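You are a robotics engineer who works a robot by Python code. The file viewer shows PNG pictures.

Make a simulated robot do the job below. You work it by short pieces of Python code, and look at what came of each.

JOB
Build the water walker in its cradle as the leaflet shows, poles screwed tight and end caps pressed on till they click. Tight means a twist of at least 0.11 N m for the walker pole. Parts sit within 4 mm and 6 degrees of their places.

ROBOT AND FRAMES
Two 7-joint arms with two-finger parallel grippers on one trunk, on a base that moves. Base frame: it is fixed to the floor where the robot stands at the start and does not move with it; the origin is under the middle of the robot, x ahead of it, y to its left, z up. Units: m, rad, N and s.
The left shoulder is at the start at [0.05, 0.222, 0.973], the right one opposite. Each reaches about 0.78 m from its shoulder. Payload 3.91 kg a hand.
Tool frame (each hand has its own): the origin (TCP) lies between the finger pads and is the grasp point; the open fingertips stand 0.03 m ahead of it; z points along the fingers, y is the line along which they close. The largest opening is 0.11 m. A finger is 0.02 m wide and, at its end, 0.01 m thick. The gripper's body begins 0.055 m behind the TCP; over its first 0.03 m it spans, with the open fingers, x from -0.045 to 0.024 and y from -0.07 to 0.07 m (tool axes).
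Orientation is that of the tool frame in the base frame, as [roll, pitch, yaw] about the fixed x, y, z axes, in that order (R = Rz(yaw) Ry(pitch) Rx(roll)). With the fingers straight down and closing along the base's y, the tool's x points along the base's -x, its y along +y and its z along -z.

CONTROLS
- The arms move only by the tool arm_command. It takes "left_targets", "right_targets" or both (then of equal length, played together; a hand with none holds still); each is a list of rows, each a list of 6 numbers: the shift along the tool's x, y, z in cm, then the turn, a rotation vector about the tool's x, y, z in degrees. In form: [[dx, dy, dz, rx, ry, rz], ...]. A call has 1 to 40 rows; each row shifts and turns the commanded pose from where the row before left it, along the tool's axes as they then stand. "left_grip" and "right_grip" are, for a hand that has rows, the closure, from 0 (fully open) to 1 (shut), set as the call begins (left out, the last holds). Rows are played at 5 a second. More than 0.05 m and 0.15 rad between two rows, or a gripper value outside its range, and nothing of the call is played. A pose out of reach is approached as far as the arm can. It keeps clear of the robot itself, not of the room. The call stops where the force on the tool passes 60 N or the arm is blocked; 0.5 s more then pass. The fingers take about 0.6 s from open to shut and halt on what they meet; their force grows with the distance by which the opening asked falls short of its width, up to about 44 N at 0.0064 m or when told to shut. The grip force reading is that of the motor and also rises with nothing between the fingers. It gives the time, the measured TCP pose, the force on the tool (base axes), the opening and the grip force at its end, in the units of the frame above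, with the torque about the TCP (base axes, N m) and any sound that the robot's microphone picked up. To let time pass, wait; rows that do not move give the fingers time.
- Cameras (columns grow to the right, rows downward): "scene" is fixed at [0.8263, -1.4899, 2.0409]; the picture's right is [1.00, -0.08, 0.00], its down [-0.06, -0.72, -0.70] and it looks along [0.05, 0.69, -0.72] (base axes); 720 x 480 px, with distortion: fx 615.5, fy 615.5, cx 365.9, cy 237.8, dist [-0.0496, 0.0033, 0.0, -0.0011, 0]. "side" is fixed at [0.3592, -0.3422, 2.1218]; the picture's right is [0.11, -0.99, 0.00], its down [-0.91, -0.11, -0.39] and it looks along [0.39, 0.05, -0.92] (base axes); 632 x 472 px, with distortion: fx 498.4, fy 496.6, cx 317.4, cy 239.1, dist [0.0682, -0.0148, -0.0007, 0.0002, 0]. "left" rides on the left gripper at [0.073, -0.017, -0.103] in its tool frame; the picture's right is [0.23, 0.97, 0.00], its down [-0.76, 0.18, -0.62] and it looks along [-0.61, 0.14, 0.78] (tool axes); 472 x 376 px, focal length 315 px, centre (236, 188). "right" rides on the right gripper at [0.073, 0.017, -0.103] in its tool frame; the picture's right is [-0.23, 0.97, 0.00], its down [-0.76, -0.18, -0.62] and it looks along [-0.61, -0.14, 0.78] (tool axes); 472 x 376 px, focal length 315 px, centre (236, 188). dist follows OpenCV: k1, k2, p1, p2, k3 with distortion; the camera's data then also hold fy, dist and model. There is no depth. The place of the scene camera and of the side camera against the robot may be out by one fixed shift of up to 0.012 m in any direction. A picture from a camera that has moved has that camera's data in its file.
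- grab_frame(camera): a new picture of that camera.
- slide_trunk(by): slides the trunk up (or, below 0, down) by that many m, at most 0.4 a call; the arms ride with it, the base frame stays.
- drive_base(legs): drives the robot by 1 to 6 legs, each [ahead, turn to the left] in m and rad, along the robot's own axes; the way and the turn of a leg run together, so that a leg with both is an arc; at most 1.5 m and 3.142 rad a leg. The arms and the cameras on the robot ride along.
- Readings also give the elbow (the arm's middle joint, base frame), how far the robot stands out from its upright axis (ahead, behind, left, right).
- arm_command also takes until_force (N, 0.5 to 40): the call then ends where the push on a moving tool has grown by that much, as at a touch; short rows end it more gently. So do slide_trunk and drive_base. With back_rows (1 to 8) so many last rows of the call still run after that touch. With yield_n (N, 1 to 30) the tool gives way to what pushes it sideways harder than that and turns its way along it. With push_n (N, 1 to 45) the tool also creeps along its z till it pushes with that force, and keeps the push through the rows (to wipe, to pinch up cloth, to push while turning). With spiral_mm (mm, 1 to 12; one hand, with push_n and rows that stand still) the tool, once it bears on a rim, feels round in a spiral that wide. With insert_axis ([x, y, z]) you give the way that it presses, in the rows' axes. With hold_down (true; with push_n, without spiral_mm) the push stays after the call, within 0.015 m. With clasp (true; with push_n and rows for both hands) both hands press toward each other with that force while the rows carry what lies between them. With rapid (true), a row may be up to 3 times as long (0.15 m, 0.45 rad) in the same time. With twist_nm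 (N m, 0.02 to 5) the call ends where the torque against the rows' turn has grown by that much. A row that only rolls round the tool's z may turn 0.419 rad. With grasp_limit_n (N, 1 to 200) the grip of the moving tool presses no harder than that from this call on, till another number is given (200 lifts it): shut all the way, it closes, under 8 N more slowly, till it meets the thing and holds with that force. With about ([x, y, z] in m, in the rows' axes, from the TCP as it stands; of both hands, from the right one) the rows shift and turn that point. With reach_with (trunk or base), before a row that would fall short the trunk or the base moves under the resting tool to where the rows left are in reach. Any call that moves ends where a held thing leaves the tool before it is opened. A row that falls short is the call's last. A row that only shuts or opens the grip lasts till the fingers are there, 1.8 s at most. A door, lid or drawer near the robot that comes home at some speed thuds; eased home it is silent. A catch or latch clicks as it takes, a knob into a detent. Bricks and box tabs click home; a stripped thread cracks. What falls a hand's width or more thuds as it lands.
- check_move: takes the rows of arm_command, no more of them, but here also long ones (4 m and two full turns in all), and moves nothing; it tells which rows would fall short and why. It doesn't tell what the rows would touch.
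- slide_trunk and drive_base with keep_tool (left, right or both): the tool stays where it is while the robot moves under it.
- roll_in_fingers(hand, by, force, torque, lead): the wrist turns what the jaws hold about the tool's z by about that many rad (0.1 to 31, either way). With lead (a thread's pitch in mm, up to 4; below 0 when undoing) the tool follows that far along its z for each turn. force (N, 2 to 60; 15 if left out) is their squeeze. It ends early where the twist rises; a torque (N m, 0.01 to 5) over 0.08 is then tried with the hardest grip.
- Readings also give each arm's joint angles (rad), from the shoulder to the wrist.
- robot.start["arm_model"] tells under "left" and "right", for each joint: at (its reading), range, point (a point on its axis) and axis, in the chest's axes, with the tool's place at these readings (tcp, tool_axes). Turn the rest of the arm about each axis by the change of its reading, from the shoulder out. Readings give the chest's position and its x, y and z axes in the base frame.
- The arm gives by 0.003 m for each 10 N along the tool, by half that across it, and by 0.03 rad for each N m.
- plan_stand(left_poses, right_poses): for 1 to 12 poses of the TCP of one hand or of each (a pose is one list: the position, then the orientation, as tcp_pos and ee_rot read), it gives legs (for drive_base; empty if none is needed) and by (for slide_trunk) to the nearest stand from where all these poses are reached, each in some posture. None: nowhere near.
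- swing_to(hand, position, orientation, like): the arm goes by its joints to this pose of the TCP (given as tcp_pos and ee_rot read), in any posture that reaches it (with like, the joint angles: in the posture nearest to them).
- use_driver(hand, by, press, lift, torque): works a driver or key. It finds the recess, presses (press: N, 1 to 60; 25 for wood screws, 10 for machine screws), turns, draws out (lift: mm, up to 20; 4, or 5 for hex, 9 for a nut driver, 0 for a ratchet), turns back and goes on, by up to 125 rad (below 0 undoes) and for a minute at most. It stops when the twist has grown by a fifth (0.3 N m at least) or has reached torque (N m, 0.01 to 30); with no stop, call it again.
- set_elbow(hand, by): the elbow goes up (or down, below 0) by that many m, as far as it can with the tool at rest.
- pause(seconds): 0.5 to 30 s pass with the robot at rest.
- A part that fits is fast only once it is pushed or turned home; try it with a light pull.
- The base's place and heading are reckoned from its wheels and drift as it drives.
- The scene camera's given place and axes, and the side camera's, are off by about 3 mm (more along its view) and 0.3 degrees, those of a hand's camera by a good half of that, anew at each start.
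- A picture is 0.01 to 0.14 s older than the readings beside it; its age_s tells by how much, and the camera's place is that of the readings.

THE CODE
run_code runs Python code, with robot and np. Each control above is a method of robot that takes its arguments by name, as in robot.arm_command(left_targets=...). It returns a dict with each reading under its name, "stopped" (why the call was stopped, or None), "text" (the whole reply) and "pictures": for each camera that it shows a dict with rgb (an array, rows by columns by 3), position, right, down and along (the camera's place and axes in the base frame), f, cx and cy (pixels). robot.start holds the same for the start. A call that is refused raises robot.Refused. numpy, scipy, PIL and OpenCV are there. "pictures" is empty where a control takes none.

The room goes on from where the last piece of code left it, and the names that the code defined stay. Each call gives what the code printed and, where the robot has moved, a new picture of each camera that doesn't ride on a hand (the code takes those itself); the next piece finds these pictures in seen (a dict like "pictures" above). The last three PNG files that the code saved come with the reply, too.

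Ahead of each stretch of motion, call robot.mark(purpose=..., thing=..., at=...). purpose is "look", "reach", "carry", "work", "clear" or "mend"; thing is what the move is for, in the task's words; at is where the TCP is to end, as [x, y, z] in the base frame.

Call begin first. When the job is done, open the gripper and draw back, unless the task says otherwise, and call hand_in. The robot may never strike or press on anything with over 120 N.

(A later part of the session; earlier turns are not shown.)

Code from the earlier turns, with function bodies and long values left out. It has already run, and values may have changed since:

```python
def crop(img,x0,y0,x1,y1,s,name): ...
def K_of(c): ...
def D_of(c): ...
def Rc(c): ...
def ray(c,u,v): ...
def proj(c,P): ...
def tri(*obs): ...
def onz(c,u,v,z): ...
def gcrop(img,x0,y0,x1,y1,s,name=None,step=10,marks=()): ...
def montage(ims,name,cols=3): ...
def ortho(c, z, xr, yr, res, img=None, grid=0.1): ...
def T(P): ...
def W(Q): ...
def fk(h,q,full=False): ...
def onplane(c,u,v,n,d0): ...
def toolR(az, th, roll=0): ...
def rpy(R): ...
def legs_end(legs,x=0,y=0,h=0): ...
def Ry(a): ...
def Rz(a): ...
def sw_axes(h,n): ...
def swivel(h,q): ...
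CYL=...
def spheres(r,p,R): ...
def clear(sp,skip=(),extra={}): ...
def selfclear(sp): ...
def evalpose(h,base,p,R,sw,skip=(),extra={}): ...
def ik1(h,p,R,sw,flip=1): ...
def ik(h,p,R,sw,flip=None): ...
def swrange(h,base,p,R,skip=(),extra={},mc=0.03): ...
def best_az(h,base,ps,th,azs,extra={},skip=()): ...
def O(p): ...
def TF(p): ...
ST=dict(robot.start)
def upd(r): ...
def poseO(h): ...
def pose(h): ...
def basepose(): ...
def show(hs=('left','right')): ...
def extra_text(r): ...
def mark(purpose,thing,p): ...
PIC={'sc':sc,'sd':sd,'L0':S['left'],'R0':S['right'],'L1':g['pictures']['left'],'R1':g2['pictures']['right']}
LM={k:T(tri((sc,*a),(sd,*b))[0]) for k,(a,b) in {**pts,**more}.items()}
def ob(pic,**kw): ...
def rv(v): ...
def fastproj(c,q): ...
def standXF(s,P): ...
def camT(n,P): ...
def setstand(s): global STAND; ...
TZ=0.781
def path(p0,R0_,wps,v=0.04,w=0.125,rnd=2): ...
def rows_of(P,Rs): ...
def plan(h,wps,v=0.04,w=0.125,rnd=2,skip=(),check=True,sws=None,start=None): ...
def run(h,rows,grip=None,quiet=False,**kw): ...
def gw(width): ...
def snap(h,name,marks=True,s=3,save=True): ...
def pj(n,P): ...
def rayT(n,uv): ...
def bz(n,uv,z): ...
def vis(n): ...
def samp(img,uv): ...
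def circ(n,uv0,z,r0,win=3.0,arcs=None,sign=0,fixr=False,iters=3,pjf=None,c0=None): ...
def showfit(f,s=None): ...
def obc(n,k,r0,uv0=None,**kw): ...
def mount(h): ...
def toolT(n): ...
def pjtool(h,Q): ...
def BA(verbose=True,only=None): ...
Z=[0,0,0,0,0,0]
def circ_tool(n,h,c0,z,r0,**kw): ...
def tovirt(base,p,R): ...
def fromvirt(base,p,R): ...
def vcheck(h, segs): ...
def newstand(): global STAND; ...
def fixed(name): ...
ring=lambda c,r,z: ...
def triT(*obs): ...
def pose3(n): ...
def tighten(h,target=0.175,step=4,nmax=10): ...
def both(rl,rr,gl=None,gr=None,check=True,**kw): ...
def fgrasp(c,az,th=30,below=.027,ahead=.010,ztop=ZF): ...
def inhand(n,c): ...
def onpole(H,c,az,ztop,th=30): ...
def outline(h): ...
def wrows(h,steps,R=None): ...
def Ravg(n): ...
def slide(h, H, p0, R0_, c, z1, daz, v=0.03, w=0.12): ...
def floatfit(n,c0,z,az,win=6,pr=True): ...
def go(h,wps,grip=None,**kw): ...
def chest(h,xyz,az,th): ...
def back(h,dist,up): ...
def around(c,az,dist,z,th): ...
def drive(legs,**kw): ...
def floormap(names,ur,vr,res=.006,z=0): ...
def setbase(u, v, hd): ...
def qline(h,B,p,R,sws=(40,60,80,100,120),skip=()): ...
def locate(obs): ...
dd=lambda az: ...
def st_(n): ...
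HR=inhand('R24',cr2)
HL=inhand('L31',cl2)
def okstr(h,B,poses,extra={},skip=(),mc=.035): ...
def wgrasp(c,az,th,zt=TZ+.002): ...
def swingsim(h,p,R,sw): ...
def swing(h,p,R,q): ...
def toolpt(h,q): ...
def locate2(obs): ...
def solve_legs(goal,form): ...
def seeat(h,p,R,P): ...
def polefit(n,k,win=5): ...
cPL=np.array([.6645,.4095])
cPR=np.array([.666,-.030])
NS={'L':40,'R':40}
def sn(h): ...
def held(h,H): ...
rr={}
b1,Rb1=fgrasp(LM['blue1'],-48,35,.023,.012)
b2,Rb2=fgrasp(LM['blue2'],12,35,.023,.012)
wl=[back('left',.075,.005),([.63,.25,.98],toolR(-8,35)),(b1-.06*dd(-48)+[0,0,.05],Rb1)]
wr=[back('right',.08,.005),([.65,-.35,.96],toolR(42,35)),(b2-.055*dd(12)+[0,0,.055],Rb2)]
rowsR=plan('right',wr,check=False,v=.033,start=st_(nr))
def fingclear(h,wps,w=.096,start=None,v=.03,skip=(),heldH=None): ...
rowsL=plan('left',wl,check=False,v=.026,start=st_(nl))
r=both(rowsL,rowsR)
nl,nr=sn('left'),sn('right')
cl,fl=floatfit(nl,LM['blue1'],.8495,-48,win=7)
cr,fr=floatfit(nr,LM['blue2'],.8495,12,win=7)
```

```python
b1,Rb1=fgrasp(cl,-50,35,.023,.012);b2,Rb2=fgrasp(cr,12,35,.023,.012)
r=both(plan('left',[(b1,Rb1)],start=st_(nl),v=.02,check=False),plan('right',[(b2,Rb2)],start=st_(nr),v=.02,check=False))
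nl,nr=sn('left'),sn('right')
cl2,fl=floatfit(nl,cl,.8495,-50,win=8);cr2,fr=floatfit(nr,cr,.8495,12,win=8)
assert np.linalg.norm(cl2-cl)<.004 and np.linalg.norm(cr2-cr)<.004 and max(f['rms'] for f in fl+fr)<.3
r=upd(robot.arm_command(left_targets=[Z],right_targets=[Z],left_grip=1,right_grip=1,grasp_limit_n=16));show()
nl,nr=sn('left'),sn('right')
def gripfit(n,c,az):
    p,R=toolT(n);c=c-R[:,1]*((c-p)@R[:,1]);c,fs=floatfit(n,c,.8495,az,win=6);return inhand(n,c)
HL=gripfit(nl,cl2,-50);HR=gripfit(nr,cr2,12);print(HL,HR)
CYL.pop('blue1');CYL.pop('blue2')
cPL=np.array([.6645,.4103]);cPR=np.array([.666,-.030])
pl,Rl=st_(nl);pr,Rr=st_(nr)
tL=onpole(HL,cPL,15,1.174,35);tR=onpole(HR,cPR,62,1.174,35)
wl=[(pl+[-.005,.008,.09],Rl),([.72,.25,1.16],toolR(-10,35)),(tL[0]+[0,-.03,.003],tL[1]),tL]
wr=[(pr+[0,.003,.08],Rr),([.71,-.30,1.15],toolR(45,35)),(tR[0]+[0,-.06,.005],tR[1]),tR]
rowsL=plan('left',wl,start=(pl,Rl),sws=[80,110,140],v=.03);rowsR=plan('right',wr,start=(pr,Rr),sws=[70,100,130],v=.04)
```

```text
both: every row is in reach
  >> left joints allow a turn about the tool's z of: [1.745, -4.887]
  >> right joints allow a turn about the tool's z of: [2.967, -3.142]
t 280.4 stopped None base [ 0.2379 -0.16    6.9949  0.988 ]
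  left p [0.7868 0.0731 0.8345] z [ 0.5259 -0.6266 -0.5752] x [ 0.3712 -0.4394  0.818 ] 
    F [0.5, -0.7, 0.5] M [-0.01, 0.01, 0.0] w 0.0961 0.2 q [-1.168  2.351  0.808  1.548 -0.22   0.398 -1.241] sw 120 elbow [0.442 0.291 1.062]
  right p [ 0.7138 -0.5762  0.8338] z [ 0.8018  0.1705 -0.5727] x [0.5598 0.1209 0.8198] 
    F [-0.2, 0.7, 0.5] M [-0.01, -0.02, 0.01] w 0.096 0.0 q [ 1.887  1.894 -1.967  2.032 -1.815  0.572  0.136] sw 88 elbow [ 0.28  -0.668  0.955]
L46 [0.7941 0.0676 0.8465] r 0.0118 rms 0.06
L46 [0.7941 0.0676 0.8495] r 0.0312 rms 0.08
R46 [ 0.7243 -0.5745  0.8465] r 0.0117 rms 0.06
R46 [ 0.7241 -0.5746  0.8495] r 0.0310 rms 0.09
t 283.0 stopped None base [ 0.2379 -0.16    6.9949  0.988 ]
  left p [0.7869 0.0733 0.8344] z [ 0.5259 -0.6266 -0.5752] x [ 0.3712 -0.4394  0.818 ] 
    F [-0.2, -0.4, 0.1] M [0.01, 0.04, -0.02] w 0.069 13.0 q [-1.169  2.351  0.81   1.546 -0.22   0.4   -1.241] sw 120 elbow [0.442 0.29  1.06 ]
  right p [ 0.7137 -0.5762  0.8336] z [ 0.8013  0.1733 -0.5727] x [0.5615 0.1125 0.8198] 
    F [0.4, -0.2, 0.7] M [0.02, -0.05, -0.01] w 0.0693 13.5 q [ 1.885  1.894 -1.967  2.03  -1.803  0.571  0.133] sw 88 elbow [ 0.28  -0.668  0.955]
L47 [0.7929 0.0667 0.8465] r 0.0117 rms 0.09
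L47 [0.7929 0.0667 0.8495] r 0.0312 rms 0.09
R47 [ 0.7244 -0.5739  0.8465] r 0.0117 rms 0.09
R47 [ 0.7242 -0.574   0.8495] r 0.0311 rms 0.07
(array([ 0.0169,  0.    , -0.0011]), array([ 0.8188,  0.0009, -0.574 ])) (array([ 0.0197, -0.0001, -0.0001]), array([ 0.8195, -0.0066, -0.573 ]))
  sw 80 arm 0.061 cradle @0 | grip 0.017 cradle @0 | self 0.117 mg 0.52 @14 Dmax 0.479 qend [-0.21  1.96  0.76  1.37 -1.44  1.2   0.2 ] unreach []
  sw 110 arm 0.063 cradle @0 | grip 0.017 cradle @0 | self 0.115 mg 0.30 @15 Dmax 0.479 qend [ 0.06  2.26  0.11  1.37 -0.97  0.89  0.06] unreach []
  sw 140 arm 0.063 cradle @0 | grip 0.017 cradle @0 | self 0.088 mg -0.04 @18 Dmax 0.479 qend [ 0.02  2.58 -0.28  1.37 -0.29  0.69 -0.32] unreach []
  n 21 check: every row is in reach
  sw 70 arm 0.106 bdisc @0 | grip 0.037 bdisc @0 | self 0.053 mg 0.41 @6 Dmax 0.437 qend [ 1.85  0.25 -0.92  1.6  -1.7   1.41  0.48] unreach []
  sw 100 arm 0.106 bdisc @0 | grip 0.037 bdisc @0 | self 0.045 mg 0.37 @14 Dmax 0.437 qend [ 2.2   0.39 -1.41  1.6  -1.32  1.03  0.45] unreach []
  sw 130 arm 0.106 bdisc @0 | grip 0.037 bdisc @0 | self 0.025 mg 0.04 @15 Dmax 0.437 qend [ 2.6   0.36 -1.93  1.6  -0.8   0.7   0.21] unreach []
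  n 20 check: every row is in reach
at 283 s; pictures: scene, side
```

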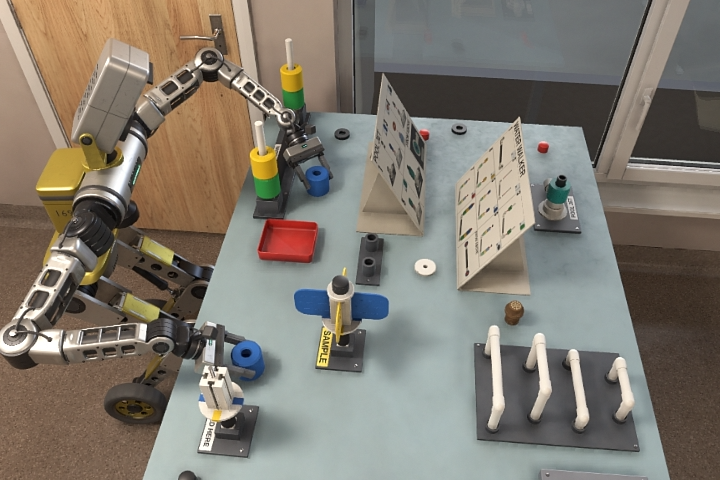

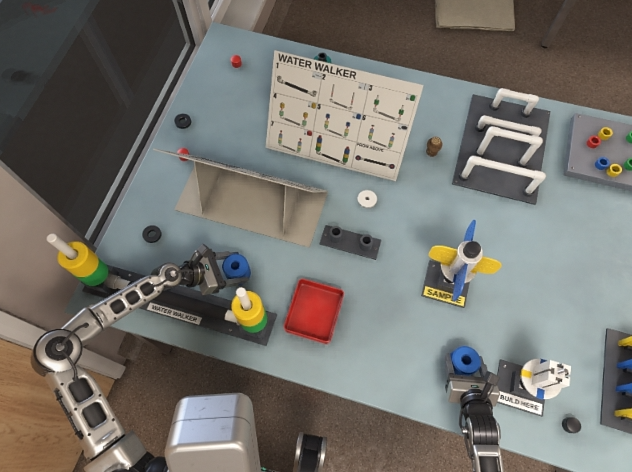

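```python
mark('carry','blue floats',tL[0]-[0,0,.112])
r=both(rowsL,rowsR)
for h,H,c in(('left',HL,cPL),('right',HR,cPR)):
    n,p,R,t,a=held(h,H);e=c-(t-.07*a)[:2];assert np.linalg.norm(e)<.008 and t[2]>1.168
    dz=(t[2]-.002-1.057)/22;rr[h]=wrows(h,[[.85*e[0],.85*e[1],-.002]]+[[0,0,-dz]]*22,R)
r=both(rr['left'],rr['right'],until_force=5)
nl=held('left',HL)[0];nr=held('right',HR)[0]
montage([gcrop(PIC[n]['rgb'],0,0,472,280,1.3,step=40) for n in(nl,nr)],'a.png',2)
```

```text
both: every row is in reach
  >> left joints allow a turn about the tool's z of: [3.142, -3.316]
  >> right joints allow a turn about the tool's z of: [3.491, -3.491]
t 287.7 stopped None base [ 0.2371 -0.1609  7.0007  0.9876]
  left p [0.6528 0.4084 1.1605] z [ 0.7915  0.2068 -0.5751] x [0.5544 0.1532 0.818 ] 
    F [-0.3, 0.0, 0.1] M [0.01, 0.01, 0.01] w 0.069 13.0 q [ 0.072  2.311  0.035  1.361 -0.857  0.85   0.009] sw 115 elbow [0.241 0.282 1.188]
  right p [ 0.6595 -0.0392  1.1549] z [ 0.3811  0.7213 -0.5784] x [0.2769 0.5079 0.8157] 
    F [0.4, -0.2, 0.1] M [0.0, -0.03, -0.03] w 0.0693 12.8 q [ 2.231  0.389 -1.442  1.595 -1.299  1.012  0.45 ] sw 102 elbow [ 0.549 -0.441  1.162]
L48 held top [0.6614 0.4109 1.175 ] axis [-0.      0.0048  1.    ]
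R48 held top [ 0.6643 -0.0291  1.1721] axis [0.0012 0.0064 1.    ]
both: every row is in reach
  >> left joints allow a turn about the tool's z of: [3.316, -3.491]
  >> right joints allow a turn about the tool's z of: [2.269, -3.665]
  >> stopped in row 23 (right hand): the force on the tool changed by as much as was asked; the commanded pose now lies on the row's line, as far along as the tool got
t 293.2 stopped stopped in row 23 (right hand): the force on the tool changed by as much as was asked; the commanded pose now lies on the row's line, as far along as the tool got base [ 0.2375 -0.1613  6.9949  0.9886]
  left p [0.6569 0.4086 1.0463] z [ 0.7916  0.2088 -0.5743] x [0.5543 0.1502 0.8186] 
    F [0.0, -0.4, 2.3] M [0.07, 0.04, -0.01] w 0.069 12.5 q [ 0.134  2.238 -0.218  1.656 -1.031  0.525  0.147] sw 121 elbow [0.226 0.298 1.171]
  right p [ 0.6617 -0.0387  1.0455] z [ 0.3799  0.7232 -0.5767] x [0.2761 0.5064 0.8169] 
    F [-0.5, -0.2, -0.2] M [0.08, -0.01, 0.02] w 0.0693 12.8 q [ 2.119  0.466 -1.613  1.873 -1.564  0.787  0.663] sw 106 elbow [ 0.561 -0.464  1.131]
L49 held top [0.6652 0.4114 1.0614] axis [-0.0013  0.0025  1.    ]
R49 held top [ 0.6673 -0.0287  1.0616] axis [0.0021 0.0044 1.    ]
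at 293 s; pictures: scene, side, a.png
```

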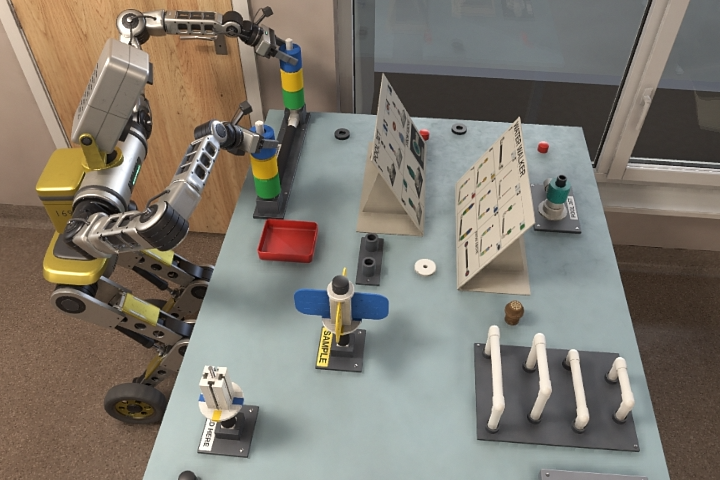

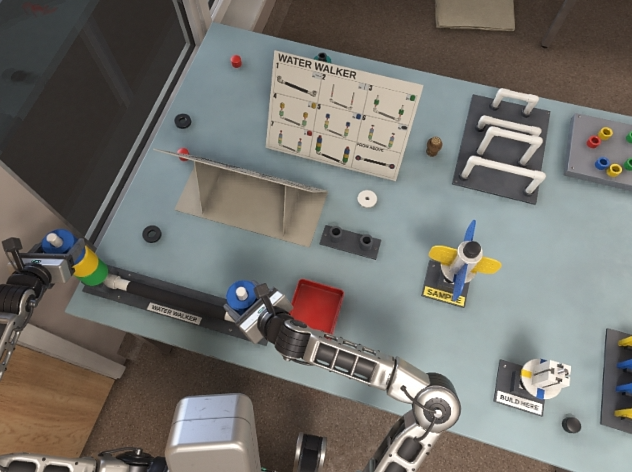

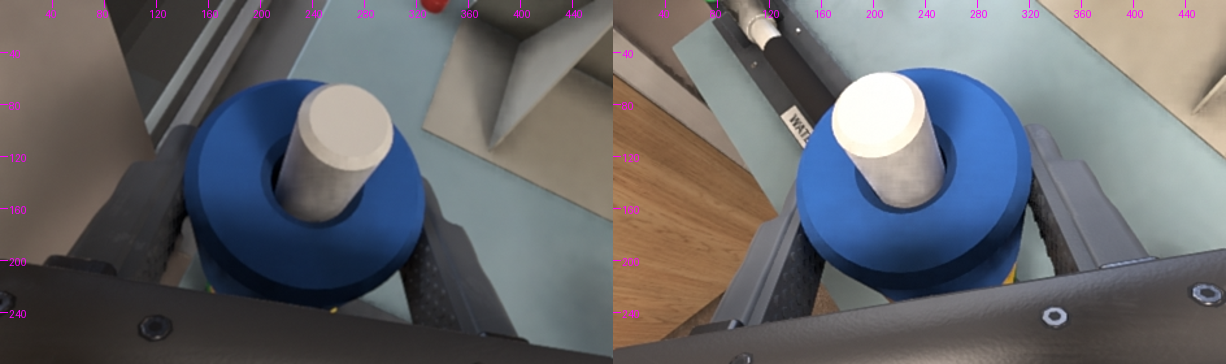

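```python
CYL['GL']=(*LM['PL'][:2],.035,1.062);CYL['GR']=(*LM['PR'][:2],.035,1.062)
w1=np.array([.8335,.349,.79])
b=basepose()
for B in (None,[b[0]+.06,b[1]+.007,b[2],b[3]]):
  for az,th in((30,55),(40,60),(50,60),(35,65),(35,75)):
    p,R=wgrasp(w1,az,th);e=[evalpose('left',B or b,p,R,sw) for sw in(60,100,140,170)]
    pp,RR=wgrasp(LM['PL'],35,th,zt=1.105)
    print(B and 'fwd',az,th,e[0] and (round(e[0]['D'],3),[round(x['arm'][0],3) for x in e],round(e[0]['grip'][0],3)),vcheck('left',[(None,*back('left',.09,.005)),(B,[.70,.22,1.03],toolR(20,50)),(B,p+[0,-.01,.1],R),(B,p,R),(B,p+[0,-.01,.32],R),(B,pp,RR)])[:110])
```

```text
None 30 55 (np.float64(0.519), [np.float64(0.041), np.float64(0.038), np.float64(0.046), np.float64(0.055)], np.float64(0.036)) left hand would fall short: row 5 (row 5: joint 2 at its end (1 is at the shoulder); short by 0.064 m and 0.0 
None 40 60 (np.float64(0.539), [np.float64(0.051), np.float64(0.047), np.float64(0.058), np.float64(0.068)], np.float64(0.047)) left hand would fall short: row 5, 6 (row 5: joint 1, 2 at its end (1 is at the shoulder); short by 0.125 m an
None 50 60 (np.float64(0.546), [np.float64(0.064), np.float64(0.059), np.float64(0.071), np.float64(0.083)], np.float64(0.054)) left hand would fall short: row 4, 5, 6 (row 4: joint 1, 2 at its end (1 is at the shoulder); short by 0.045 m
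None 35 65 (np.float64(0.554), [np.float64(0.042), np.float64(0.038), np.float64(0.048), np.float64(0.057)], np.float64(0.051)) left hand would fall short: row 4, 5, 6 (row 4: joint 1, 2 at its end (1 is at the shoulder); short by 0.034 m
None 35 75 None left hand would fall short: row 3, 4, 5, 6 (row 3: joint 1, 2 at its end (1 is at the shoulder); short by 0.02
fwd 30 55 (np.float64(0.463), [np.float64(0.033), np.float64(0.026), np.float64(0.041), np.float64(0.055)], np.float64(0.036)) every row is in reach
fwd 40 60 (np.float64(0.482), [np.float64(0.037), np.float64(0.031), np.float64(0.047), np.float64(0.068)], np.float64(0.047)) left hand would fall short: row 5 (row 5: joint 2 at its end (1 is at the shoulder); short by 0.009 m and 0.0 
fwd 50 60 (np.float64(0.488), [np.float64(0.048), np.float64(0.04), np.float64(0.059), np.float64(0.083)], np.float64(0.054)) left hand would fall short: row 5 (row 5: joint 2 at its end (1 is at the shoulder); short by 0.025 m and 0.0 
fwd 35 65 (np.float64(0.497), [np.float64(0.026), np.float64(0.02), np.float64(0.036), np.float64(0.056)], np.float64(0.051)) left hand would fall short: row 5 (row 5: joint 2 at its end (1 is at the shoulder); short by 0.032 m and 0.0 
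fwd 35 75 (np.float64(0.533), [np.float64(0.022), np.float64(0.017), np.float64(0.032), np.float64(0.051)], np.float64(0.061)) left hand would fall short: row 5, 6 (row 5: joint 2 at its end (1 is at the shoulder); short by 0.11 m and 0.
at 293 s; pictures: scene, side
```

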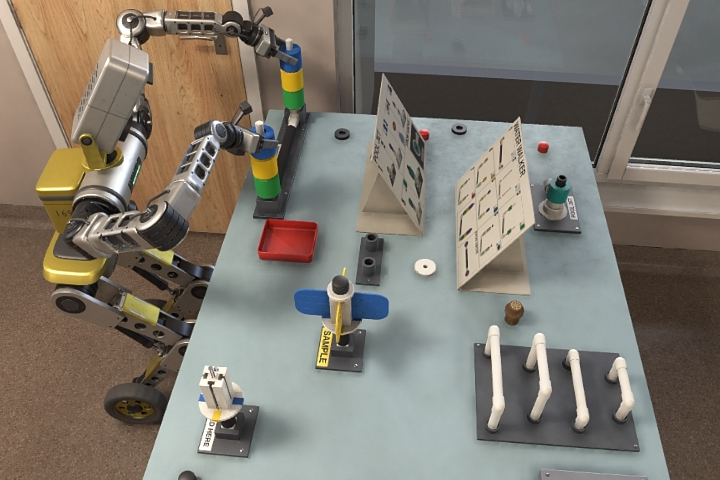

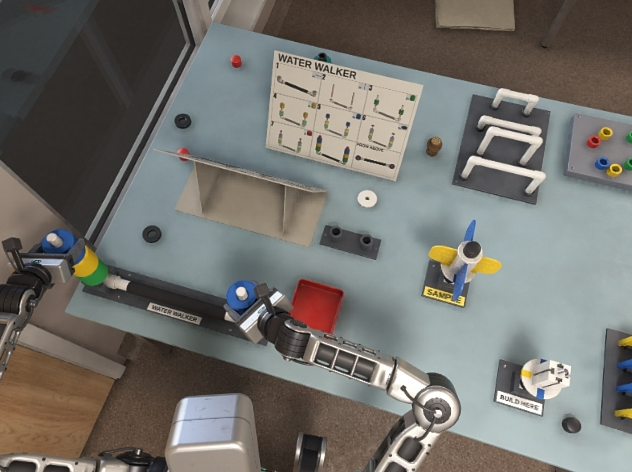

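```python
wl=[back('left',.09,.01),([.55,.27,1.12],toolR(12,38))]
wr=[back('right',.085,.01),([.66,-.25,1.15],toolR(30,25)),chest('right',[.46,-.2,.2],0,15)]
rowsL=plan('left',wl,sws=[90,121],v=.025,start=st_(nl));rowsR=plan('right',wr,sws=[80,106],v=.035,start=st_(nr));fingclear('left',wl,v=.025);fingclear('right',wr,v=.035)
mark('clear','blue floats',wl[-1][0])
r=upd(robot.arm_command(left_targets=[Z],right_targets=[Z],left_grip=gw(.096),right_grip=gw(.096)));extra_text(r)
r=both(rowsL,rowsR)
tl=(np.array([.70,.2,1.14]),toolR(35,50));ql=swingsim('left',*tl,85);print(ql)
```

```text
sw 90 arm 0.112 GL @0 | grip 0.023 GL @0 | self 0.130 mg 0.45 @11 Dmax 0.425 qend [ 0.68  2.11 -0.    2.06 -1.26  1.15  0.55] unreach []
  sw 121 arm 0.112 GL @0 | grip 0.023 GL @0 | self 0.091 mg 0.01 @11 Dmax 0.425 qend [ 0.6   2.56 -0.24  2.06 -0.82  0.74  0.26] unreach []
  n 11 check: every row is in reach
  sw 80 arm 0.112 GR @0 | grip 0.023 GR @0 | self 0.017 mg 0.34 @6 Dmax 0.379 qend [ 2.07  0.89 -1.17  2.05 -2.12  1.56  1.06] unreach []
  sw 106 arm 0.112 GR @0 | grip 0.023 GR @0 | self 0.017 mg 0.33 @13 Dmax 0.379 qend [-0.45  2.23  1.23  2.05 -1.92  1.2   1.23] unreach []
  n 13 check: every row is in reach
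  fingers left (0.0127, 'GL', 1)
  fingers right (0.0129, 'GR', 0)
  >> left joints allow a turn about the tool's z of: [3.316, -3.491]
  >> right joints allow a turn about the tool's z of: [2.269, -3.665]
both: every row is in reach
  >> left joints allow a turn about the tool's z of: [3.491, -2.618]
  >> right joints allow a turn about the tool's z of: [1.92, -4.189]
t 296.9 stopped None base [ 0.2376 -0.1611  6.9949  0.9888]
  left p [0.5497 0.2701 1.1191] z [ 0.7676  0.1684 -0.6185] x [0.6045 0.1306 0.7858] 
    F [0.1, 0.7, -0.6] M [-0.01, 0.0, 0.03] w 0.0959 0.1 q [ 0.66   2.293 -0.106  2.066 -1.119  0.977  0.475] sw 103 elbow [0.129 0.276 1.156]
  right p [ 0.7197 -0.3055  1.1891] z [ 0.9591  0.1167 -0.2578] x [0.2559 0.0313 0.9662] 
    F [0.1, 0.2, 0.0] M [0.03, 0.0, -0.02] w 0.0962 0.0 q [ 2.477  0.939 -1.653  2.053 -1.983  1.328  1.173] sw 97 elbow [ 0.462 -0.59   1.139]
[0.55  0.27  1.119] [ 0.77  0.17 -0.62] elbow [0.13 0.28 1.16]
[0.542 0.329 1.095] [ 0.78  0.11 -0.62] elbow [0.14 0.32 1.08]
[0.567 0.347 1.058] [ 0.76  0.   -0.65] elbow [0.18 0.35 1.02]
[0.614 0.328 1.036] [ 0.7  -0.08 -0.71] elbow [0.25 0.36 1.  ]
[0.661 0.286 1.042] [ 0.62 -0.07 -0.78] elbow [0.32 0.36 1.01]
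[0.693 0.24  1.077] [ 0.56  0.08 -0.82] elbow [0.38 0.33 1.06]
[0.7  0.2  1.14] [ 0.53  0.37 -0.77] elbow [0.41 0.28 1.13]
[ 2.2385  0.7844 -1.5077  1.5003 -1.7946  1.8538  1.0599]
at 297 s; pictures: scene, side
```

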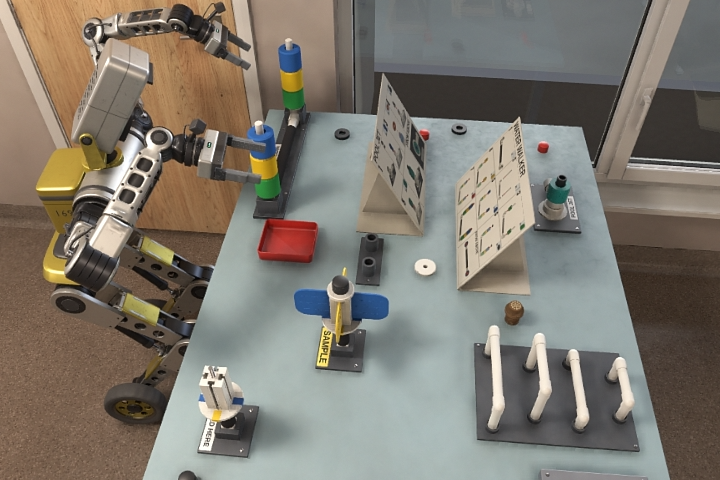

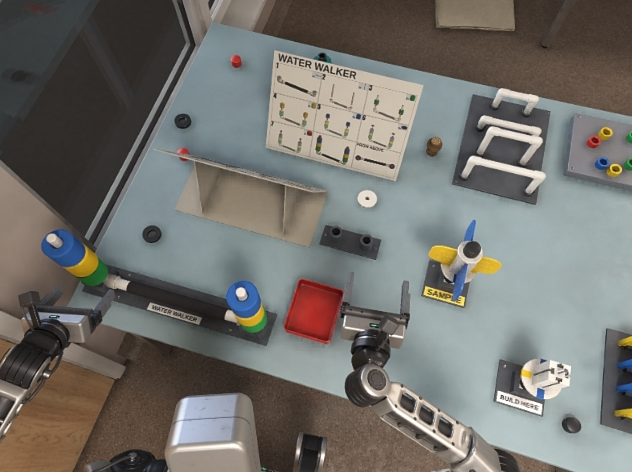

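```python
for P_,az,th,sw in(([.60,.22,1.0],15,30,45),([.59,.2,1.03],12,30,45),([.58,.22,1.06],12,25,40)):
    tl=(np.array(P_),toolR(az,th));ql=swingsim('left',*tl,sw);print(ql)
```

```text
[0.55  0.27  1.119] [ 0.77  0.17 -0.62] elbow [0.13 0.28 1.16]
[0.56  0.265 1.079] [ 0.73  0.15 -0.66] elbow [0.16 0.31 1.12]
[0.57  0.257 1.049] [ 0.73  0.14 -0.67] elbow [0.19 0.34 1.07]
[0.581 0.248 1.027] [ 0.74  0.15 -0.65] elbow [0.22 0.36 1.02]
[0.591 0.238 1.013] [ 0.77  0.17 -0.61] elbow [0.26 0.36 0.97]
[0.598 0.228 1.005] [ 0.81  0.19 -0.56] elbow [0.3  0.35 0.92]
[0.6  0.22 1.  ] [ 0.84  0.22 -0.5 ] elbow [0.33 0.33 0.88]
[ 0.6195  1.0321  0.1073  2.4445 -2.2561  1.7968  0.7337]
[0.55  0.27  1.119] [ 0.77  0.17 -0.62] elbow [0.13 0.28 1.16]
[0.553 0.265 1.083] [ 0.74  0.14 -0.66] elbow [0.15 0.31 1.11]
[0.56  0.257 1.056] [ 0.73  0.13 -0.67] elbow [0.18 0.34 1.07]
[0.569 0.246 1.039] [ 0.74  0.14 -0.66] elbow [0.22 0.36 1.02]
[0.578 0.232 1.029] [ 0.77  0.15 -0.62] elbow [0.26 0.36 0.98]
[0.586 0.217 1.027] [ 0.81  0.17 -0.57] elbow [0.3  0.36 0.94]
[0.59 0.2  1.03] [ 0.85  0.18 -0.5 ] elbow [0.35 0.34 0.91]
[ 0.846   1.0638 -0.0021  2.4397 -2.1209  1.8589  0.7868]
[0.55  0.27  1.119] [ 0.77  0.17 -0.62] elbow [0.13 0.28 1.16]
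[0.554 0.262 1.091] [ 0.75  0.14 -0.65] elbow [0.15 0.31 1.12]
[0.56  0.253 1.072] [ 0.75  0.13 -0.64] elbow [0.18 0.34 1.07]
[0.567 0.244 1.061] [ 0.78  0.14 -0.61] elbow [0.21 0.36 1.03]
[0.574 0.236 1.057] [ 0.81  0.15 -0.56] elbow [0.25 0.36 0.99]
[0.579 0.227 1.057] [ 0.85  0.17 -0.49] elbow [0.29 0.36 0.95]
[0.58 0.22 1.06] [ 0.89  0.19 -0.42] elbow [0.34 0.34 0.91]
[ 0.8079  1.098   0.1441  2.4179 -2.0896  1.8162  0.7125]
at 297 s; pictures: none, as the robot has not moved
```

```python
mark('reach','black washer',[.82,.335,.812])
tl=(np.array([.60,.2,1.03]),toolR(12,30));ql=swingsim('left',*tl,52);print(ql)
try: r=swing('left',*tl,ql)
except robot.Refused as e: print('refused',e)
```

```text
[0.55  0.27  1.119] [ 0.77  0.17 -0.62] elbow [0.13 0.28 1.16]
[0.553 0.269 1.084] [ 0.74  0.15 -0.66] elbow [0.15 0.31 1.12]
[0.561 0.263 1.057] [ 0.73  0.14 -0.67] elbow [0.18 0.34 1.07]
[0.571 0.253 1.039] [ 0.74  0.15 -0.66] elbow [0.21 0.36 1.03]
[0.582 0.238 1.028] [ 0.77  0.16 -0.62] elbow [0.25 0.36 0.99]
[0.593 0.22  1.026] [ 0.8   0.17 -0.57] elbow [0.29 0.36 0.96]
[0.6  0.2  1.03] [ 0.85  0.18 -0.5 ] elbow [0.33 0.35 0.93]
[ 0.8889  1.1517 -0.1086  2.4129 -2.1027  1.7567  0.8349]
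t 298.5 stopped None base [ 0.2376 -0.1611  7.0007  0.9885]
  left p [0.5996 0.1986 1.0293] z [ 0.8474  0.1806 -0.4993] x [0.4889 0.1015 0.8664] 
    F [-0.1, 0.6, 0.1] M [0.01, -0.02, -0.02] w 0.0959 0.0 q [ 0.283  1.854  0.241  2.412 -1.892  1.129  1.115] sw 94 elbow [0.217 0.347 1.076]
at 299 s; pictures: scene, side
```

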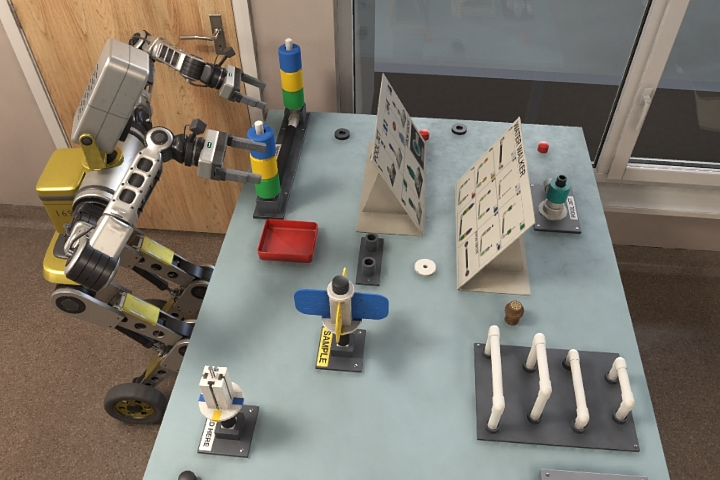

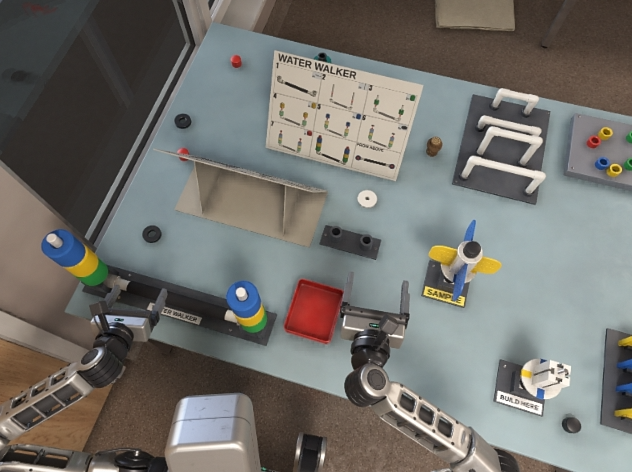

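```python
r=upd(robot.set_elbow(hand='left',by=-0.145));extra_text(r);show(['left'])
n=sn('left');gcrop(PIC[n]['rgb'],0,0,472,280,1.6,'a.png',step=40,marks=[pj(n,w1)])
for az,th in((40,60),(50,60),(45,65)):
    p,R=wgrasp(w1,az,th);pp,RR=wgrasp(LM['PL'],35,th,zt=1.105)
    print(az,th,vcheck('left',[(None,[.73,.23,.97],toolR(30,48)),(None,p+[-.01,-.01,.07],R),(None,p,R),(None,p+[-.01,-.02,.1],R),(None,[.73,.3,1.13],R),(None,pp,RR),(None,pp-[0,0,.045],RR)])[:110])
```

```text
>> left hand out of reach, approached as far as the arm can: row 1
t 300.6 stopped None base [ 0.2381 -0.1607  7.0007  0.9881]
  left p [0.598  0.2016 1.0297] z [ 0.8469  0.1804 -0.5002] x [0.4896 0.1022 0.8659] 
    F [1.1, 0.2, 0.1] M [-0.01, 0.0, 0.0] w 0.0959 0.0 q [-0.691  1.653  1.307  2.412 -1.951  1.365  1.025] sw 78 elbow [0.258 0.362 1.018]
40 60 left hand would fall short: row 3 (row 3: joint 1, 2 at its end (1 is at the shoulder); short by 0.007 m and 0
50 60 left hand would fall short: row 3 (row 3: joint 1, 2 at its end (1 is at the shoulder); short by 0.035 m and 0
45 65 left hand would fall short: row 3, 4 (row 3: joint 1, 2 at its end (1 is at the shoulder); short by 0.056 m an
at 301 s; pictures: scene, side, a.png
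```

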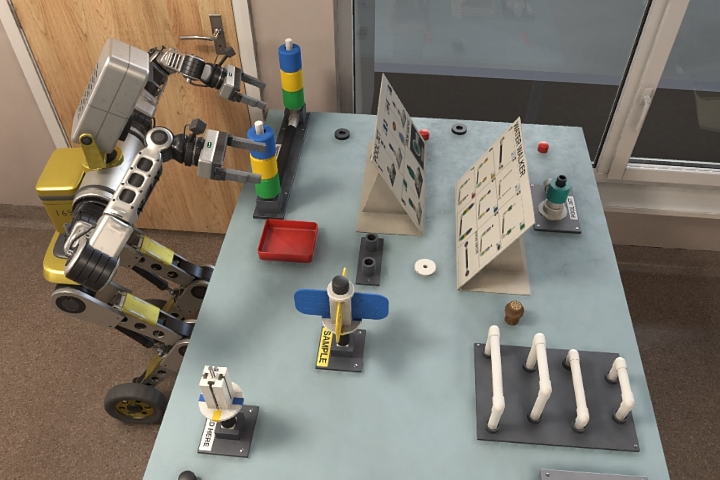

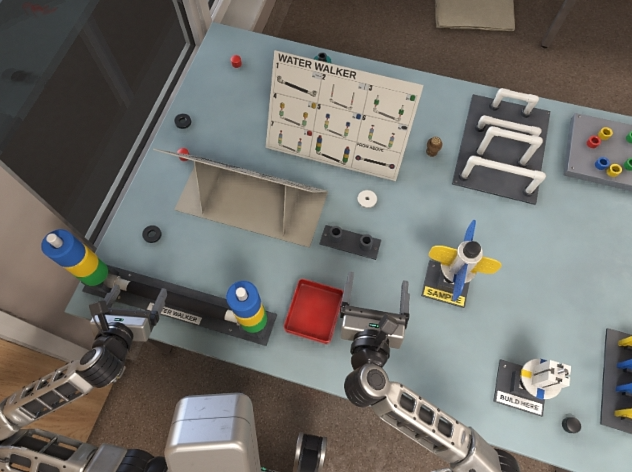

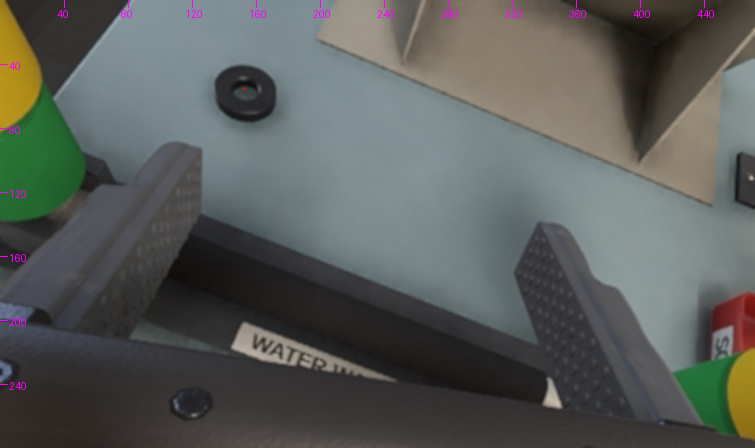

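```python
def fkT(h,q):
    b=basepose();Rb=Rz(np.radians(b[2]));p,R=fk(h,q);U,_,Vt=np.linalg.svd(R);return Rb@p+[b[0],b[1],b[3]],Rb@U@Vt
q0=np.array(ST['left_joint angles'])
p,R=wgrasp(w1,45,62);pp,RR=wgrasp(LM['PL'],35,62,zt=1.105)
for dq in([0,-.2,0,0,0,0,0],[0,-.3,0,0,0,0,0],[.1,-.3,-.1,-.1,0,.1,0],[0,-.3,0,-.15,0,.2,0],[.2,-.4,-.2,-.2,0,.3,0]):
    v=fkT('left',q0+dq)
    print(dq,v[0].round(3),v[1][:,2].round(2),v[1][:,0].round(2))
    wl=[v,([.72,.235,.95],toolR(30,48)),(p+[-.015,-.015,.06],R)]
    rows=plan('left',wl+[(p,R),(p+[-.01,-.02,.1],R),([.73,.3,1.13],R),(pp,RR),(pp-[0,0,.045],RR)],check=False,v=.03,w=.1)
    print('   ',len(rows),robot.check_move(left_targets=rows)['text'][:150])
```

```text
[0, -0.2, 0, 0, 0, 0, 0] [0.579 0.248 1.011] [ 0.83  0.21 -0.52] [0.45 0.3  0.84]
    34 left hand would fall short: row 16 (row 16: joint 1, 2 at its end (1 is at the shoulder); short by 0.004 m and 0.0 rad; another posture of the arm rea
[0, -0.3, 0, 0, 0, 0, 0] [0.567 0.269 1.   ] [ 0.82  0.22 -0.52] [0.42 0.39 0.82]
    35 every row is in reach
[0.1, -0.3, -0.1, -0.1, 0, 0.1, 0] [0.565 0.306 0.991] [ 0.75  0.28 -0.6 ] [0.43 0.48 0.76]
    37 every row is in reach
[0, -0.3, 0, -0.15, 0, 0.2, 0] [0.548 0.334 0.983] [ 0.66  0.36 -0.67] [0.44 0.54 0.72]
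    39 every row is in reach
[0.2, -0.4, -0.2, -0.2, 0, 0.3, 0] [0.531 0.356 0.947] [ 0.57  0.32 -0.76] [0.43 0.67 0.61]
Traceback (most recent call last):
  File "code97", line 11, in <module>
    print('   ',len(rows),robot.check_move(left_targets=rows)['text'][:150])
                          ~~~~~~~~~~~~~~~~^^^^^^^^^^^^^^^^^^^
Refused: the rows must be a list of 1 to 40 entries
at 301 s; pictures: scene, side
```

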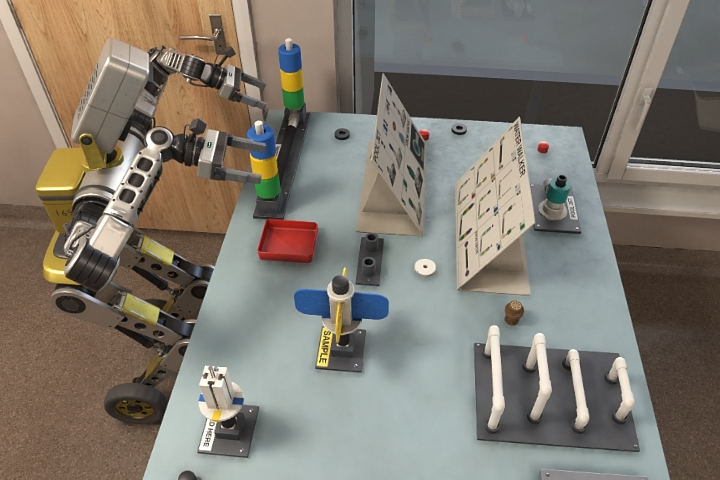

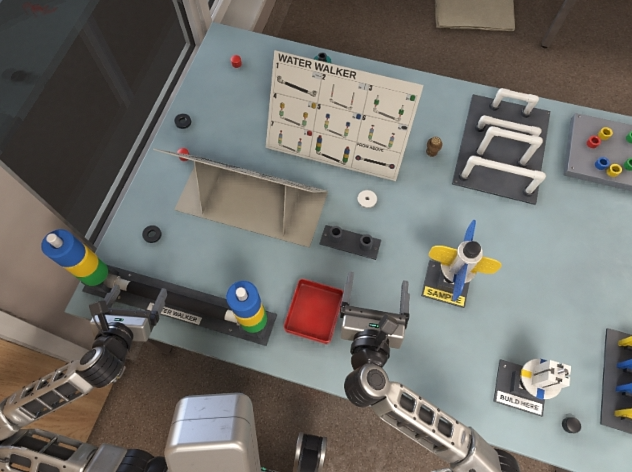

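```python
v=fkT('left',q0+[0,-.3,0,0,0,0,0])
mark('reach','black washer',p)
r=run('left',plan('left',[v],check=False,v=.03,w=.1),grip=gw(.076))
assert ST['left_joint angles'][1]<1.55
wl=[([.72,.235,.95],toolR(30,48)),(p+[-.012,-.012,.055],R)]
fingclear('left',wl+[(p,R)],w=.076,skip=['table']);plan('left',wl+[(p,R)],v=.03,w=.1,sws=[45,70,100])
r=go('left',wl,v=.03,w=.1,check=False)
n=sn('left')
def washfit(n,c0,z,az,win=6):
    fo=circ(n,None,z,.025,c0=c0[:2],arcs=[(az-85,az+85)],sign=1,win=win);fi=circ(n,None,z,.0125,c0=fo['c'][:2],arcs=[(az+110,az+250)],win=3)
    fb=circ(n,None,TZ,.025,c0=fo['c'][:2],arcs=[(az+110,az+250)],sign=1,win=4)
    for f in(fo,fi,fb):print(n,f['c'],'r %.4f rms %.2f'%(f['r'],f['rms']))
    return fo,fi,fb
fs=washfit(n,w1,.791,45)
gcrop(np.clip(PIC[n]['rgb']*1.4,0,255),100,40,380,250,3,'a.png',step=20,marks=np.vstack([f['E'] for f in fs]))
```

```text
>> left joints allow a turn about the tool's z of: [4.014, -1.92]
t 302.1 stopped None base [ 0.2381 -0.1606  6.9949  0.9876]
  left p [0.5687 0.2659 0.9988] z [ 0.8221  0.2213 -0.5246] x [0.4186 0.3897 0.8203] 
    F [-0.3, 0.1, -0.2] M [0.01, 0.01, -0.01] w 0.0782 0.1 q [-0.773  1.367  1.372  2.412 -1.951  1.344  1.047] sw 67 elbow [0.198 0.355 0.956]
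  fingers left (0.0509, 'PJ0', 14)
  sw 45 arm 0.060 GL @15 | grip 0.051 crL @14 | self 0.090 mg 0.08 @6 Dmax 0.548 qend [ 1.2   0.56 -0.63  0.87  0.52 -1.49 -2.47] unreach []
  sw 70 arm 0.053 GL @15 | grip 0.051 crL @14 | self 0.100 mg 0.10 @0 Dmax 0.548 qend [ 1.37  0.68 -1.13  0.87  0.9  -1.37 -2.33] unreach []
  sw 100 arm 0.051 GL @15 | grip 0.051 crL @14 | self 0.102 mg 0.10 @0 Dmax 0.548 qend [ 1.65  0.7  -1.79  0.87 -1.8   1.17  0.92] unreach []
  n 15 check: every row is in reach
  >> left joints allow a turn about the tool's z of: [3.84, -1.92]
t 305.1 stopped None base [ 0.2371 -0.161   7.0007  0.9871]
  left p [0.8169 0.3321 0.8685] z [ 0.3324  0.3331 -0.8823] x [0.6225 0.6253 0.4706] 
    F [-0.4, 0.6, 0.8] M [0.03, 0.03, 0.0] w 0.0752 0.0 q [-1.171  2.473  0.894  0.979 -1.475  1.105  0.956] sw 119 elbow [0.466 0.263 1.071]
L51 [0.8326 0.3464 0.791 ] r 0.0261 rms 0.23
L51 [0.8328 0.3464 0.791 ] r 0.0125 rms 0.09
L51 [0.8335 0.3464 0.781 ] r 0.0273 rms 0.08
at 305 s; pictures: scene, side, a.png
```

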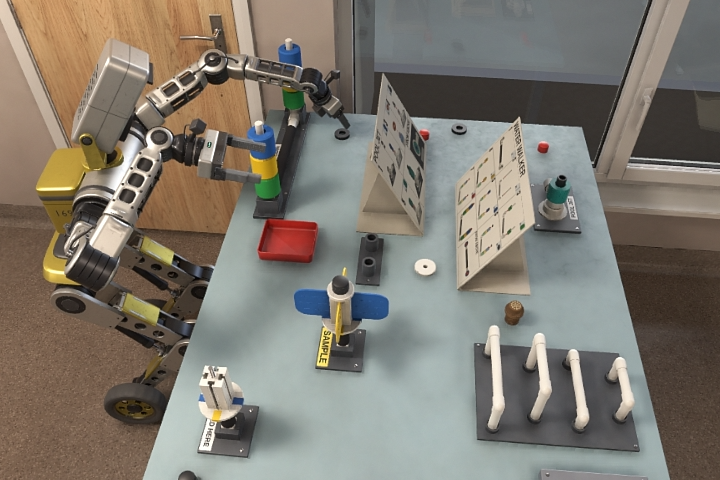

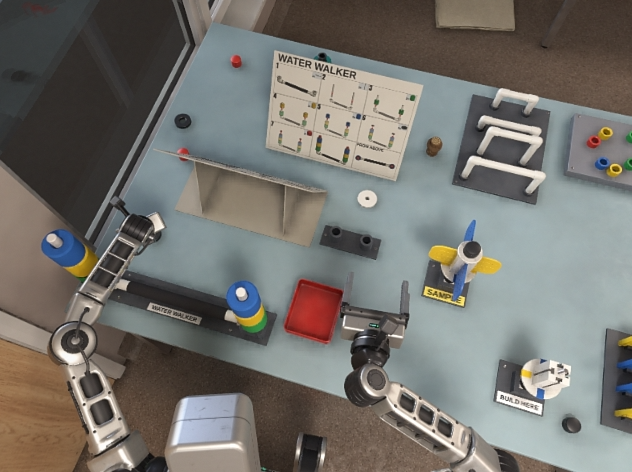

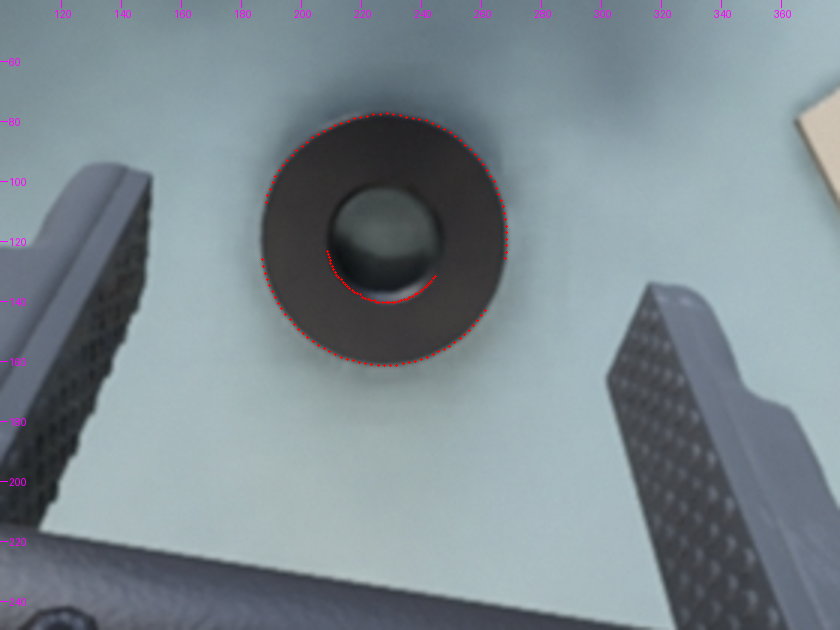

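```python
w1=np.array([.8327,.3464,.791]);st=st_(n)
for az,th in((45,62),(42,60),(40,58),(38,56)):
    p,R=wgrasp(w1,az,th);pp,RR=wgrasp(LM['PL'],35,th,zt=1.105)
    rows=plan('left',[(p+[0,0,.02],R),(p+[.002,.002,-.002],R),(p+[-.02,-.02,.08],R),([.72,.29,1.13],R),(pp,RR),(pp-[0,0,.045],RR)],check=False,v=.03,w=.1,start=st)
    print(az,th,p,evalpose('left',basepose(),p,R,125)['arm'],robot.check_move(left_targets=rows)['text'][:130])
```

```text
45 62 [0.8269 0.3406 0.8142] (np.float64(0.05833090972549744), 'GL') left hand would fall short: row 3 (row 3: joint 1, 2 at its end (1 is at the shoulder); short by 0.009 m and 0.0 rad; another post
42 60 [0.8258 0.3402 0.814 ] (np.float64(0.05647120177253449), 'GL') every row is in reach
40 58 [0.8247 0.3397 0.8137] (np.float64(0.05599242545320253), 'GL') every row is in reach
38 56 [0.8236 0.3393 0.8135] (np.float64(0.0556411693098368), 'GL') every row is in reach
at 305 s; pictures: scene, side
```

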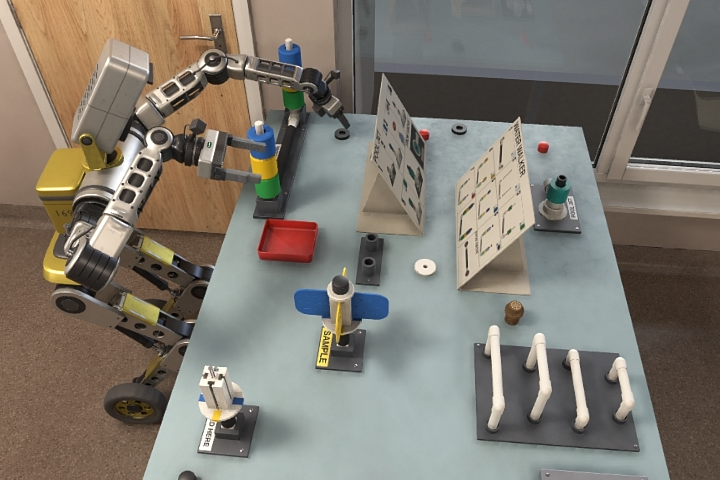

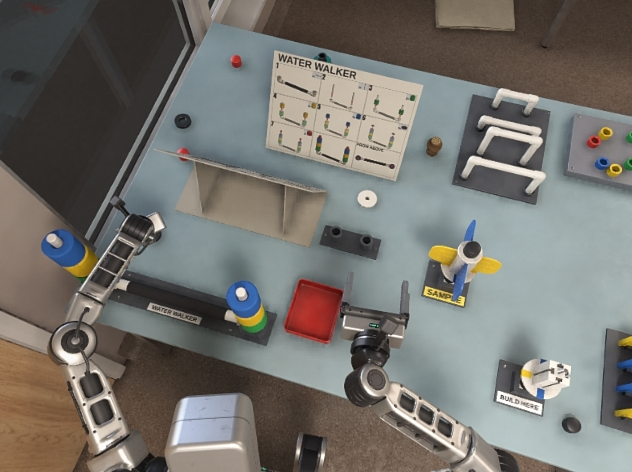

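```python
p,R=wgrasp(w1,41,59,zt=TZ+.0015);p=p+.001*dd(41)
r=run('left',plan('left',[(p+[0,0,.012],R)],check=False,v=.018,start=st),quiet=True)
n=sn('left');fs=washfit(n,w1,.791,41);w1=np.r_[(fs[0]['c'][:2]+toolT(n)[0][:2]*0),.791];pc,Rc2=toolT(n)
assert np.linalg.norm(w1[:2]-[.8327,.3464])<.004
p,_=wgrasp(w1,41,59,zt=TZ+.0015);p=p+.001*dd(41);e=p-np.r_[pc[:2],st_(n)[0][2]];print(e)
r=run('left',wrows('left',[e/4]*4,Ravg(n)),until_force=3)
r=run('left',[Z],grip=1,grasp_limit_n=14)
n=sn('left');pc,Rc2=toolT(n);c=w1-Rc2[:,1]*((w1-pc)@Rc2[:,1]);fs=washfit(n,c,.791,41)
HL=inhand(n,fs[0]['c']);print(HL,st_(n)[0])
gcrop(np.clip(PIC[n]['rgb']*1.4,0,255),100,40,380,250,2.5,'a.png',step=20,marks=np.vstack([f['E'] for f in fs]))
```

```text
>> left joints allow a turn about the tool's z of: [3.84, -2.094]
L52 [0.8335 0.3472 0.791 ] r 0.0259 rms 0.24
L52 [0.8329 0.3458 0.791 ] r 0.0111 rms 0.12
L52 [0.8342 0.3469 0.781 ] r 0.0277 rms 0.05
[ 0.001   0.0006 -0.0121]
  >> left joints allow a turn about the tool's z of: [0.0, 0.0]
t 307.8 stopped None base [ 0.2374 -0.1618  6.9949  0.9877]
  left p [0.8248 0.3404 0.8151] z [ 0.3873  0.3355 -0.8587] x [0.6497 0.5615 0.5124] 
    F [-0.5, -0.1, 0.3] M [-0.02, 0.01, -0.04] w 0.0752 0.0 q [-1.159  2.562  0.548  0.991 -1.253  0.798  0.918] sw 138 elbow [0.48  0.247 1.074]
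  >> left joints allow a turn about the tool's z of: [0.0, 0.0]
t 310.1 stopped None base [ 0.2374 -0.1618  6.9949  0.9877]
  left p [0.8248 0.3403 0.815 ] z [ 0.3873  0.3355 -0.8587] x [0.6497 0.5615 0.5124] 
    F [-0.3, 0.3, -0.9] M [0.0, 0.02, -0.03] w 0.05 12.1 q [-1.159  2.562  0.548  0.991 -1.255  0.798  0.918] sw 138 elbow [0.48  0.247 1.074]
L53 [0.8327 0.3467 0.791 ] r 0.0256 rms 0.19
L53 [0.832  0.3454 0.791 ] r 0.0112 rms 0.13
L53 [0.8331 0.3463 0.781 ] r 0.0276 rms 0.06
(array([-0.0029,  0.0003,  0.0265]), array([ 0.5127, -0.0002, -0.8586])) [0.8245 0.3398 0.8154]
at 310 s; pictures: scene, side, a.png
```

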